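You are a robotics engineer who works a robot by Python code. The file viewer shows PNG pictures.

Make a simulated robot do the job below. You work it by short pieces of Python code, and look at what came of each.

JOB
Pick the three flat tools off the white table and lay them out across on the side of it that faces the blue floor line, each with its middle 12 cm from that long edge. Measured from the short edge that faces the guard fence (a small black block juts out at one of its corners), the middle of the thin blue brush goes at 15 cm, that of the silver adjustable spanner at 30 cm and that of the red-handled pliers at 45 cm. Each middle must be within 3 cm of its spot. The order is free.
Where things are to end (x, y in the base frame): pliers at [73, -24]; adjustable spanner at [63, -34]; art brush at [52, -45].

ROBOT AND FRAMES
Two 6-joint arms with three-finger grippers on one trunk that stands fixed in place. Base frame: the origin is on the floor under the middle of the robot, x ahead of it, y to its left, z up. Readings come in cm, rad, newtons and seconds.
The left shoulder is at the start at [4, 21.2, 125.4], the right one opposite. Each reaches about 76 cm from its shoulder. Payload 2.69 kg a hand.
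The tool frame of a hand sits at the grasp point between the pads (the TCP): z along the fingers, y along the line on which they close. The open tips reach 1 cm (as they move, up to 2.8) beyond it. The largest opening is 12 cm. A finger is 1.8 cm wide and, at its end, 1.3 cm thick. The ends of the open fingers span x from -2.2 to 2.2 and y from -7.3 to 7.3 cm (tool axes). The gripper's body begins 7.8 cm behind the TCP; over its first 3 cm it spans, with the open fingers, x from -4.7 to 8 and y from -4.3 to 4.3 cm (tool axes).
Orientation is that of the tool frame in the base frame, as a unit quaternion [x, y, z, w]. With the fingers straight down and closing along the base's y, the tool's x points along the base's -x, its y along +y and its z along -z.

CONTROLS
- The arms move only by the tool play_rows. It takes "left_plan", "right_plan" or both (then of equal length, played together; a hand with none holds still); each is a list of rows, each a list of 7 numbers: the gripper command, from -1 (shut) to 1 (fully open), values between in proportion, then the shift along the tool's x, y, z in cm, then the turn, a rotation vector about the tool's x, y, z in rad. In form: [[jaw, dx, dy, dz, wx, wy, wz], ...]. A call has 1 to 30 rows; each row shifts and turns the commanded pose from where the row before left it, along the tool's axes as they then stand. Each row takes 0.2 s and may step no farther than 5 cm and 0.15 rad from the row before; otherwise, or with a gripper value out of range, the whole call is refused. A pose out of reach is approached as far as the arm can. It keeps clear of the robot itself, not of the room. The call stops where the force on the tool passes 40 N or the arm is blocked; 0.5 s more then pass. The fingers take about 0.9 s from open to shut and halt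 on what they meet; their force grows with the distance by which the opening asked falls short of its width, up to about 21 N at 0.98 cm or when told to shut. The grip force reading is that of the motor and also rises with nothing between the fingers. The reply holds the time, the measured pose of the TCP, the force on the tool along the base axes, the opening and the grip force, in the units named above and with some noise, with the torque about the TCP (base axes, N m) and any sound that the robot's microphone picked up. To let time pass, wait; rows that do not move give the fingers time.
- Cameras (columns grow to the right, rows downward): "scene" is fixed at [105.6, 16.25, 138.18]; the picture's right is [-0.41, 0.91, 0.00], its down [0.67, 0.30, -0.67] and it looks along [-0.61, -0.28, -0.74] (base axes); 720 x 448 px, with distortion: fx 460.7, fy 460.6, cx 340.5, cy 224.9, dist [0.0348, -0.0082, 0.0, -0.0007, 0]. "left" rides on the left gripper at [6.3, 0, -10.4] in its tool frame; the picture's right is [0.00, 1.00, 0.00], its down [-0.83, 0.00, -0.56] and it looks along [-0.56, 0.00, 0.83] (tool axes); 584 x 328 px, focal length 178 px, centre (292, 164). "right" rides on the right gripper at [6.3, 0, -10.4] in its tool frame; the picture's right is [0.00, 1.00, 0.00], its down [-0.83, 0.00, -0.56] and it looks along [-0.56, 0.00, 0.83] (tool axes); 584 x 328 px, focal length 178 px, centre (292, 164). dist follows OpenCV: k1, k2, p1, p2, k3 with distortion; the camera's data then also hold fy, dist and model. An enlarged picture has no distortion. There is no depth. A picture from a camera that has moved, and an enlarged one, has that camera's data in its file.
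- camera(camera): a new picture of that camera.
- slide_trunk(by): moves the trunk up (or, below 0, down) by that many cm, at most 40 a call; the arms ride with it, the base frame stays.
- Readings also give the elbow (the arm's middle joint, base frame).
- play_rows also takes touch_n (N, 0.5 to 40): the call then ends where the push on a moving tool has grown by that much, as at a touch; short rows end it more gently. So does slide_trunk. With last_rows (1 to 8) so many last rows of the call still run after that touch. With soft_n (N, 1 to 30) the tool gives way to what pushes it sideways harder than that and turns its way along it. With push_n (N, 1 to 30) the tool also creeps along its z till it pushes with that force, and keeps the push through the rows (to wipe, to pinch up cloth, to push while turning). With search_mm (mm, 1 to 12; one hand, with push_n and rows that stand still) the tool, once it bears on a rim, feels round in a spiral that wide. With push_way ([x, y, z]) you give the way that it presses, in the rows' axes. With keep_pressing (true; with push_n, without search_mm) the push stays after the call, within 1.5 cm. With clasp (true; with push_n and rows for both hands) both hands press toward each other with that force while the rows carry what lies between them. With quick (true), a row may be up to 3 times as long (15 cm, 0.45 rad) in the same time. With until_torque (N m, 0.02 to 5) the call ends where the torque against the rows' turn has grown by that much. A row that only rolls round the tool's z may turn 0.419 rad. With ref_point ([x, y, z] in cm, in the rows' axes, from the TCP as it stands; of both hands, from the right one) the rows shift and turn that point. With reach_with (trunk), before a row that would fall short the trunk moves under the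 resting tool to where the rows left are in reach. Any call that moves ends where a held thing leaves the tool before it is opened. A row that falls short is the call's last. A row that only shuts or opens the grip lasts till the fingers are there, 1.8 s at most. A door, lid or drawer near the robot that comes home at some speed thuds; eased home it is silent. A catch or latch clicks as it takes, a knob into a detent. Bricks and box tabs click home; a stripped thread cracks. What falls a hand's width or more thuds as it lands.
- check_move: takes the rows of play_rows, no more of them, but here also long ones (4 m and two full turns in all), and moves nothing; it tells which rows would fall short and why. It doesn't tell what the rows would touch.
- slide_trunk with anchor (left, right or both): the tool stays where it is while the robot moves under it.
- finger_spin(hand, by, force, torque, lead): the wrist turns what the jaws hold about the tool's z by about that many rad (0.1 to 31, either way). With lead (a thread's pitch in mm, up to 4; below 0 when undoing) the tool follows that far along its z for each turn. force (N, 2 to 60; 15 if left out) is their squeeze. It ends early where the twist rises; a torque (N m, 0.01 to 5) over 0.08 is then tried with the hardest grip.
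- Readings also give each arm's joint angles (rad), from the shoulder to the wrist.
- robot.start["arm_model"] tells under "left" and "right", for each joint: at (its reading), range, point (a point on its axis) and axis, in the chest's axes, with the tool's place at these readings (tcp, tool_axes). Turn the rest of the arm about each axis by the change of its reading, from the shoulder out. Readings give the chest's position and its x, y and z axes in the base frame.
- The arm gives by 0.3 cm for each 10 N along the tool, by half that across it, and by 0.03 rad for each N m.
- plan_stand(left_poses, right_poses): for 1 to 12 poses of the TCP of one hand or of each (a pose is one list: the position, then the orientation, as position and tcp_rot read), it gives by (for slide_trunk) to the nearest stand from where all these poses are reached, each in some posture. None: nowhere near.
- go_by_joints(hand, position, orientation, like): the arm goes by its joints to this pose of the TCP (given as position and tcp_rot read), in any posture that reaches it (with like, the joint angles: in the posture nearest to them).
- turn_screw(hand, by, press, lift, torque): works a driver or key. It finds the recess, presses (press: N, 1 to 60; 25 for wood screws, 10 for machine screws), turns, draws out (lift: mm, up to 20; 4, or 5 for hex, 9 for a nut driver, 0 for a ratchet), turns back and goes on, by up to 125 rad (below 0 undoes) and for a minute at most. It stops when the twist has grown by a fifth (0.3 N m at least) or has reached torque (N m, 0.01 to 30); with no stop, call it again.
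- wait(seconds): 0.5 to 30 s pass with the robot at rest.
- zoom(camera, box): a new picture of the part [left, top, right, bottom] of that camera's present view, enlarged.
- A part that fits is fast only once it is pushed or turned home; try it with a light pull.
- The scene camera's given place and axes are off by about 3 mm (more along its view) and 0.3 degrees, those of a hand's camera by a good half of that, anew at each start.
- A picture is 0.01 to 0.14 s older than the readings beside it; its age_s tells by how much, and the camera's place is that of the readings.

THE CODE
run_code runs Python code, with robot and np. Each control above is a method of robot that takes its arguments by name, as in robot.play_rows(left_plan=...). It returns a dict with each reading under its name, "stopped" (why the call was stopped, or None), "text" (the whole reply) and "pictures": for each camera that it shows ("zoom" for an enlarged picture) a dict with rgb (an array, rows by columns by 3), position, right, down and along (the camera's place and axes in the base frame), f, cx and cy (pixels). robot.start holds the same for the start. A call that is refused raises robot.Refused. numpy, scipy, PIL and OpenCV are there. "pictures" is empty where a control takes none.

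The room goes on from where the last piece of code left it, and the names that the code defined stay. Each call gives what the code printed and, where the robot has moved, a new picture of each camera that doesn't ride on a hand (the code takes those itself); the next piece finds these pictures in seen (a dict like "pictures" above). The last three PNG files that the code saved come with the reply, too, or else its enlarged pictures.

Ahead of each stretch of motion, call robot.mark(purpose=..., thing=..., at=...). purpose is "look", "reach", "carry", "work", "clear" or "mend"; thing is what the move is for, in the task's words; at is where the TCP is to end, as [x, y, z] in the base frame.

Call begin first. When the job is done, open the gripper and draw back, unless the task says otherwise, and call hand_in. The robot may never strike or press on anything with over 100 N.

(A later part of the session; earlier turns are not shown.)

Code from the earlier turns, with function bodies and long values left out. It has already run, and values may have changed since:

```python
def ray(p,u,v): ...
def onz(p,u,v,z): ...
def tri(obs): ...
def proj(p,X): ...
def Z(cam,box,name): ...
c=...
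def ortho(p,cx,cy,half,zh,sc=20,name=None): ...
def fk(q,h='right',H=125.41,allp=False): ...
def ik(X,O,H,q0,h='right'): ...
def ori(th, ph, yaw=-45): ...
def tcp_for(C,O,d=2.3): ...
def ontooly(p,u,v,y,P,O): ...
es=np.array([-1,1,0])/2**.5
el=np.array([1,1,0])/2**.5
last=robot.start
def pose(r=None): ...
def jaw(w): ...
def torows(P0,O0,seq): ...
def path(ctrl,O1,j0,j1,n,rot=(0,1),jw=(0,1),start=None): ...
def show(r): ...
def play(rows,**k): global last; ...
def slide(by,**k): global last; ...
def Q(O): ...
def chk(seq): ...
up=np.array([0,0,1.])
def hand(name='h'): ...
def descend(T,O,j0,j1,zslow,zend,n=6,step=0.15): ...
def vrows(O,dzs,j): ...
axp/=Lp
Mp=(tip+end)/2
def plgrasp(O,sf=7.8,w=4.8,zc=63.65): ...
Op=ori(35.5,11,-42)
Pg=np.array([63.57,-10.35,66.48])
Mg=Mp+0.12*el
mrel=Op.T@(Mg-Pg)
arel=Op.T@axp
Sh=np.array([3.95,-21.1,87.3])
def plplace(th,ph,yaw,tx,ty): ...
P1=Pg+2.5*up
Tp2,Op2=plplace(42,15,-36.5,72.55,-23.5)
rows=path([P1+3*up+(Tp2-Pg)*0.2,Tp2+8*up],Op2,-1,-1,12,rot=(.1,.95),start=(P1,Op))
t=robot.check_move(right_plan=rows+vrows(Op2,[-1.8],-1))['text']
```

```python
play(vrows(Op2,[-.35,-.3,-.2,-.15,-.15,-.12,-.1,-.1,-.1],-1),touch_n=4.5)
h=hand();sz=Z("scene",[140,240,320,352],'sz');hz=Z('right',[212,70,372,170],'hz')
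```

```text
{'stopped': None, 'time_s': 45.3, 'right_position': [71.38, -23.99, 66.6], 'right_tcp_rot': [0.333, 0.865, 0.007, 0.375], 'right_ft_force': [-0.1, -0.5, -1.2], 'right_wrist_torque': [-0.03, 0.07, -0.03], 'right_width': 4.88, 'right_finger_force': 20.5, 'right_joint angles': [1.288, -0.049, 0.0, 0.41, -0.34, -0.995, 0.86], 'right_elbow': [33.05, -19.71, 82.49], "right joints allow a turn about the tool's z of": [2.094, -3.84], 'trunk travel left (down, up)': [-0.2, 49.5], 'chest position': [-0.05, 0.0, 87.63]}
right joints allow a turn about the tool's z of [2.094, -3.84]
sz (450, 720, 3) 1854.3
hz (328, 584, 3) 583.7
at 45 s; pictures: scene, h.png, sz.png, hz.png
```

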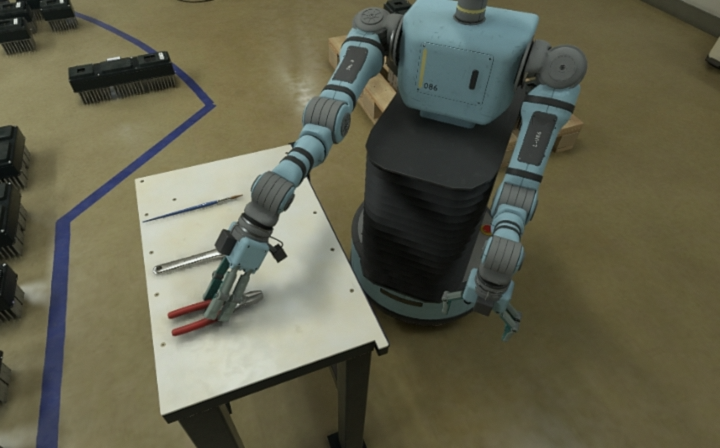

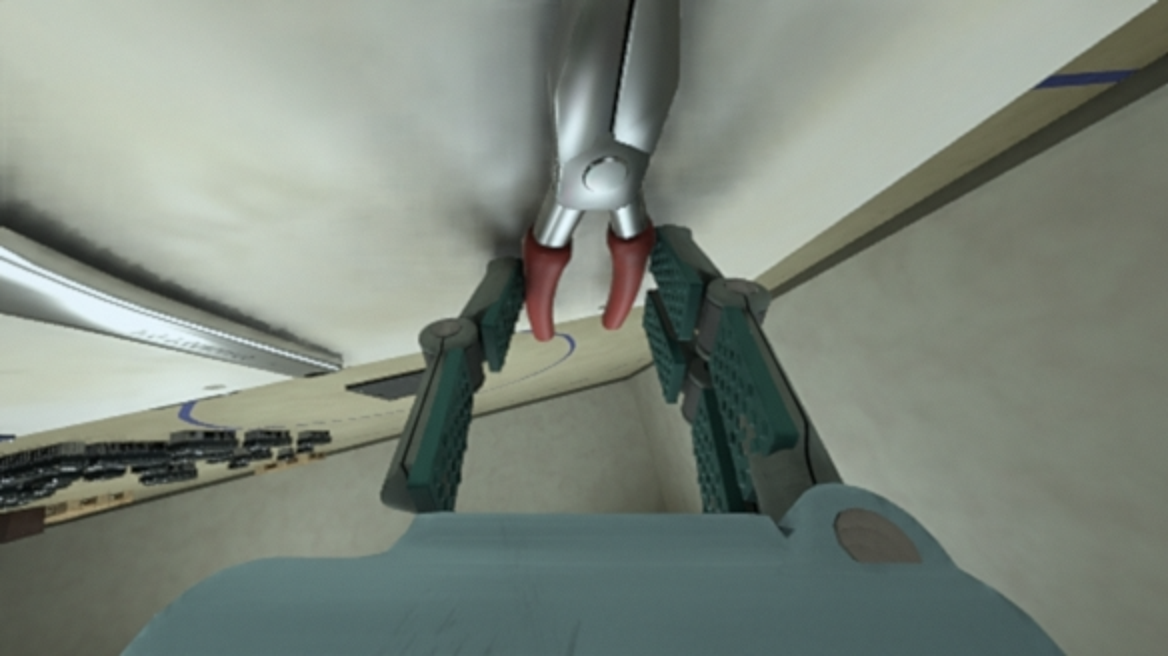

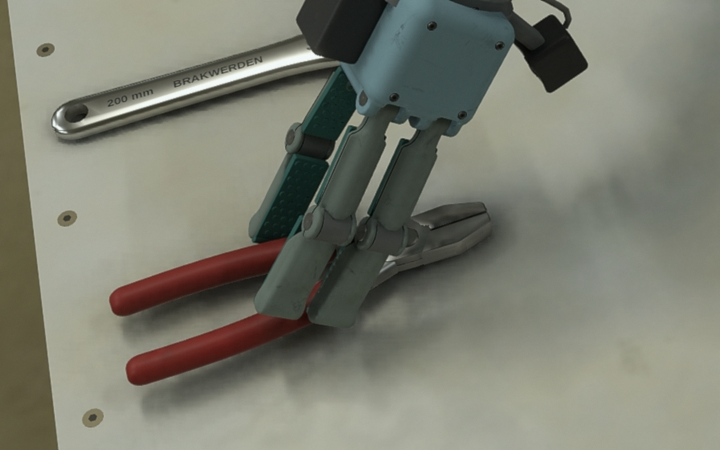

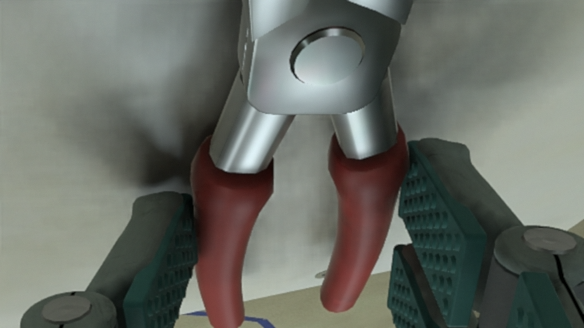

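```python
Pend=np.array([60.,-21.,80.])
robot.mark(purpose="clear",thing="red-handled pliers",at=[float(x) for x in Pend])
play([[jaw(w),*map(float,Op2.T@(up*d)),0,0,0] for w,d in ((4.5,-.05),(4.85,0),(5.3,.05),(5.9,.1),(6.5,.15))])
h=hand();sz=Z("scene",[140,240,320,352],'sz')
```

```text
{'stopped': None, 'time_s': 47.1, 'right_position': [71.26, -23.83, 66.9], 'right_tcp_rot': [0.334, 0.865, 0.006, 0.374], 'right_ft_force': [0.0, -0.5, -0.1], 'right_wrist_torque': [-0.05, 0.0, -0.03], 'right_width': 6.52, 'right_finger_force': 0.0, 'right_joint angles': [1.29, -0.051, 0.0, 0.417, -0.337, -1.007, 0.857], 'right_elbow': [33.01, -19.76, 82.1], "right joints allow a turn about the tool's z of": [2.094, -3.84], 'trunk travel left (down, up)': [-0.2, 49.5], 'chest position': [-0.08, 0.01, 87.63]}
right joints allow a turn about the tool's z of [2.094, -3.84]
sz (450, 720, 3) 1854.3
at 47 s; pictures: scene, h.png, sz.png
```

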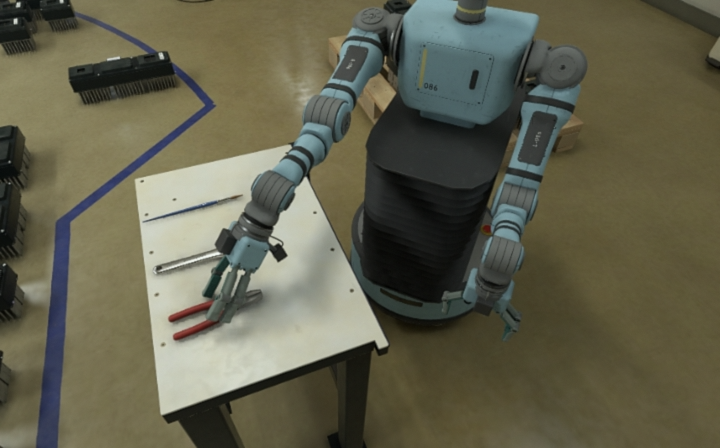

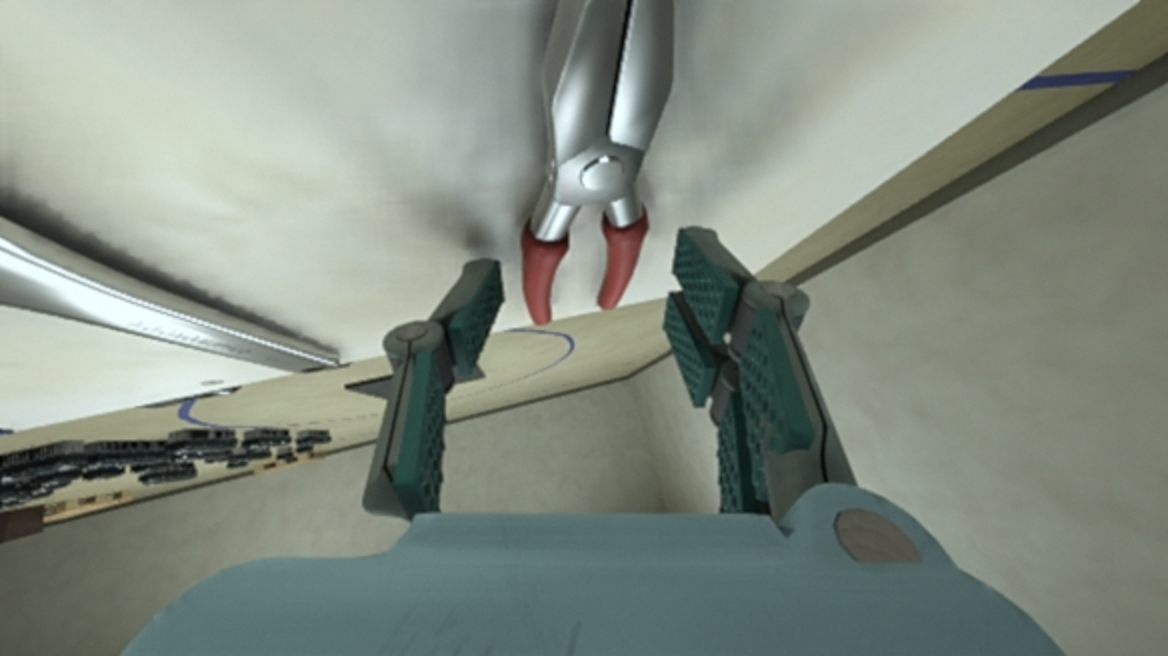

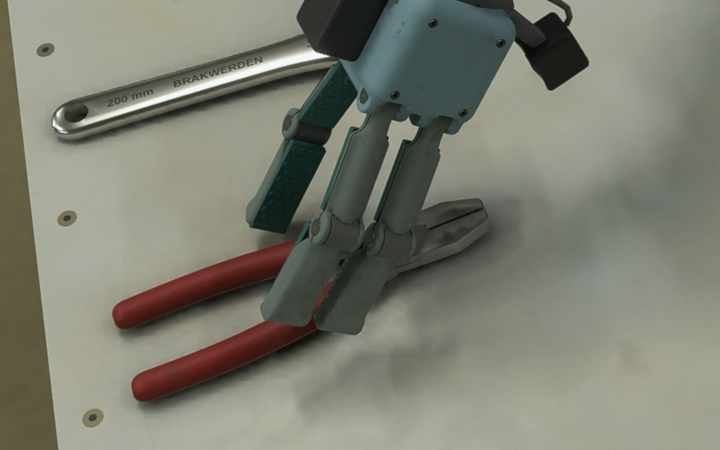

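```python
t2=onz(sz,486,208,64.0);e=(onz(sz,113,317,63.65)+onz(sz,133,390,63.65))/2;m=(t2+e)/2
print(m,np.degrees(np.arctan2(*(e-t2)[1::-1])))
assert np.linalg.norm(m[:2]-[73.1,-23.6])<1.6
P,O=pose()
Pend=np.array([63.,-23.,81.])
rows=path([P+[-0.6,0,7],Pend],O,jaw(6.5),1,9,jw=(.2,.8))
t=robot.check_move(right_plan=rows)['text'];print(t);assert 'every' in t
robot.mark(purpose="clear",thing="red-handled pliers",at=[float(x) for x in Pend])
play(rows)
sz=Z("scene",[110,170,360,350],'sz');ortho(sz,63,-34,24,63.5,17,'o2');
```

```text
[ 72.57 -23.79  63.83] -39.71122232142944
every row is in reach
{'stopped': None, 'time_s': 49.4, 'right_position': [63.04, -22.98, 80.79], 'right_tcp_rot': [0.334, 0.866, 0.005, 0.373], 'right_ft_force': [-0.1, -0.3, 0.5], 'right_wrist_torque': [0.04, 0.01, 0.02], 'right_width': 12.0, 'right_finger_force': 0.0, 'right_joint angles': [1.19, -0.091, 0.0, 1.302, -0.33, -1.759, 0.621], 'right_elbow': [32.07, -18.45, 79.46], "right joints allow a turn about the tool's z of": [2.269, -3.491], 'trunk travel left (down, up)': [-0.2, 49.5], 'chest position': [-0.08, 0.01, 87.63]}
right joints allow a turn about the tool's z of [2.269, -3.491]
sz (450, 720, 3) 1154.1
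at 49 s; pictures: scene, sz.png, o2.png
```

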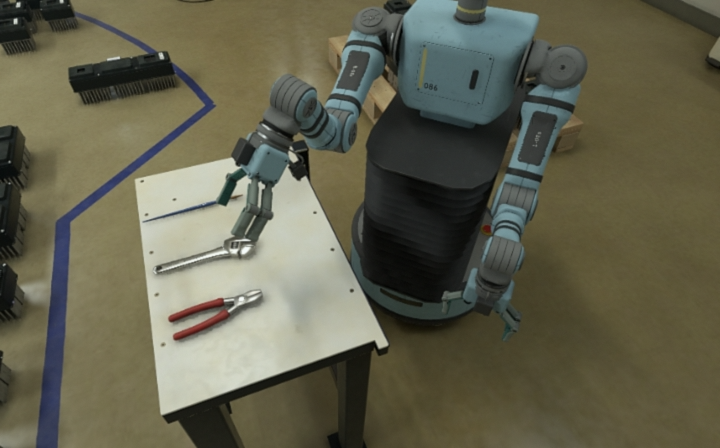

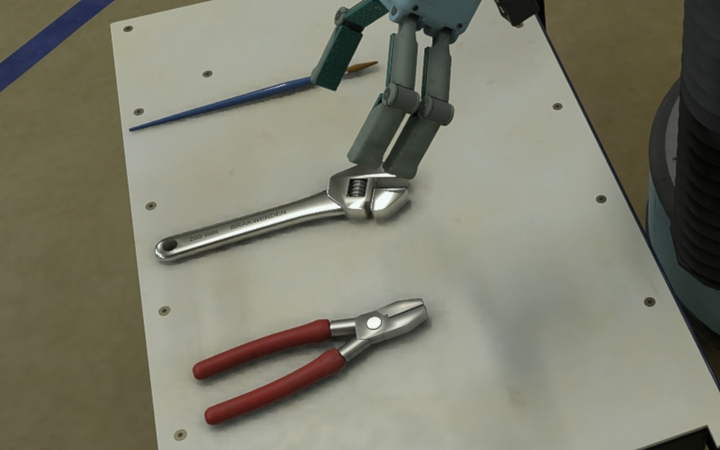

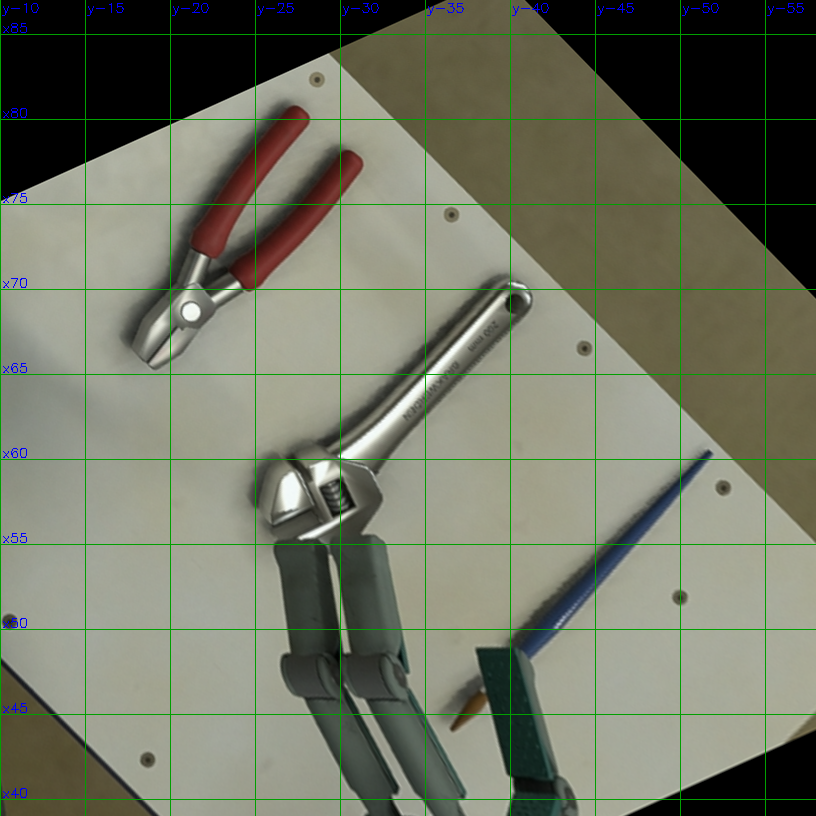

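```python
mb=(onz(sz,129,130,63.15)+onz(sz,377,62.5,63.45))/2
ms=(onz(sz,155,251,63.6)+onz(sz,411,182,64.1))/2
mp=((onz(sz,193,372,63.65)+onz(sz,206,417,63.65))/2+onz(sz,425,304,64.0))/2
for n,m,g in (('brush',mb,(52,-45)),('spanner',ms,(63,-34)),('pliers',mp,(73,-24))):
    d=m-c['farL'];print(n,m,'from short edge %.1f, from long edge %.1f, off %.1f'%(d@el,d@es,np.linalg.norm(m[:2]-g)))
```

```text
brush [ 52.2  -44.29  63.3 ] from short edge 15.2, from long edge 11.8, off 0.7
spanner [ 62.99 -33.23  63.85] from short edge 30.7, from long edge 12.0, off 0.8
pliers [ 72.54 -23.8   63.83] from short edge 44.1, from long edge 11.9, off 0.5
at 49 s; pictures: none, as the robot has not moved
```

Request:
hand_in()

```text
Handed in.
```

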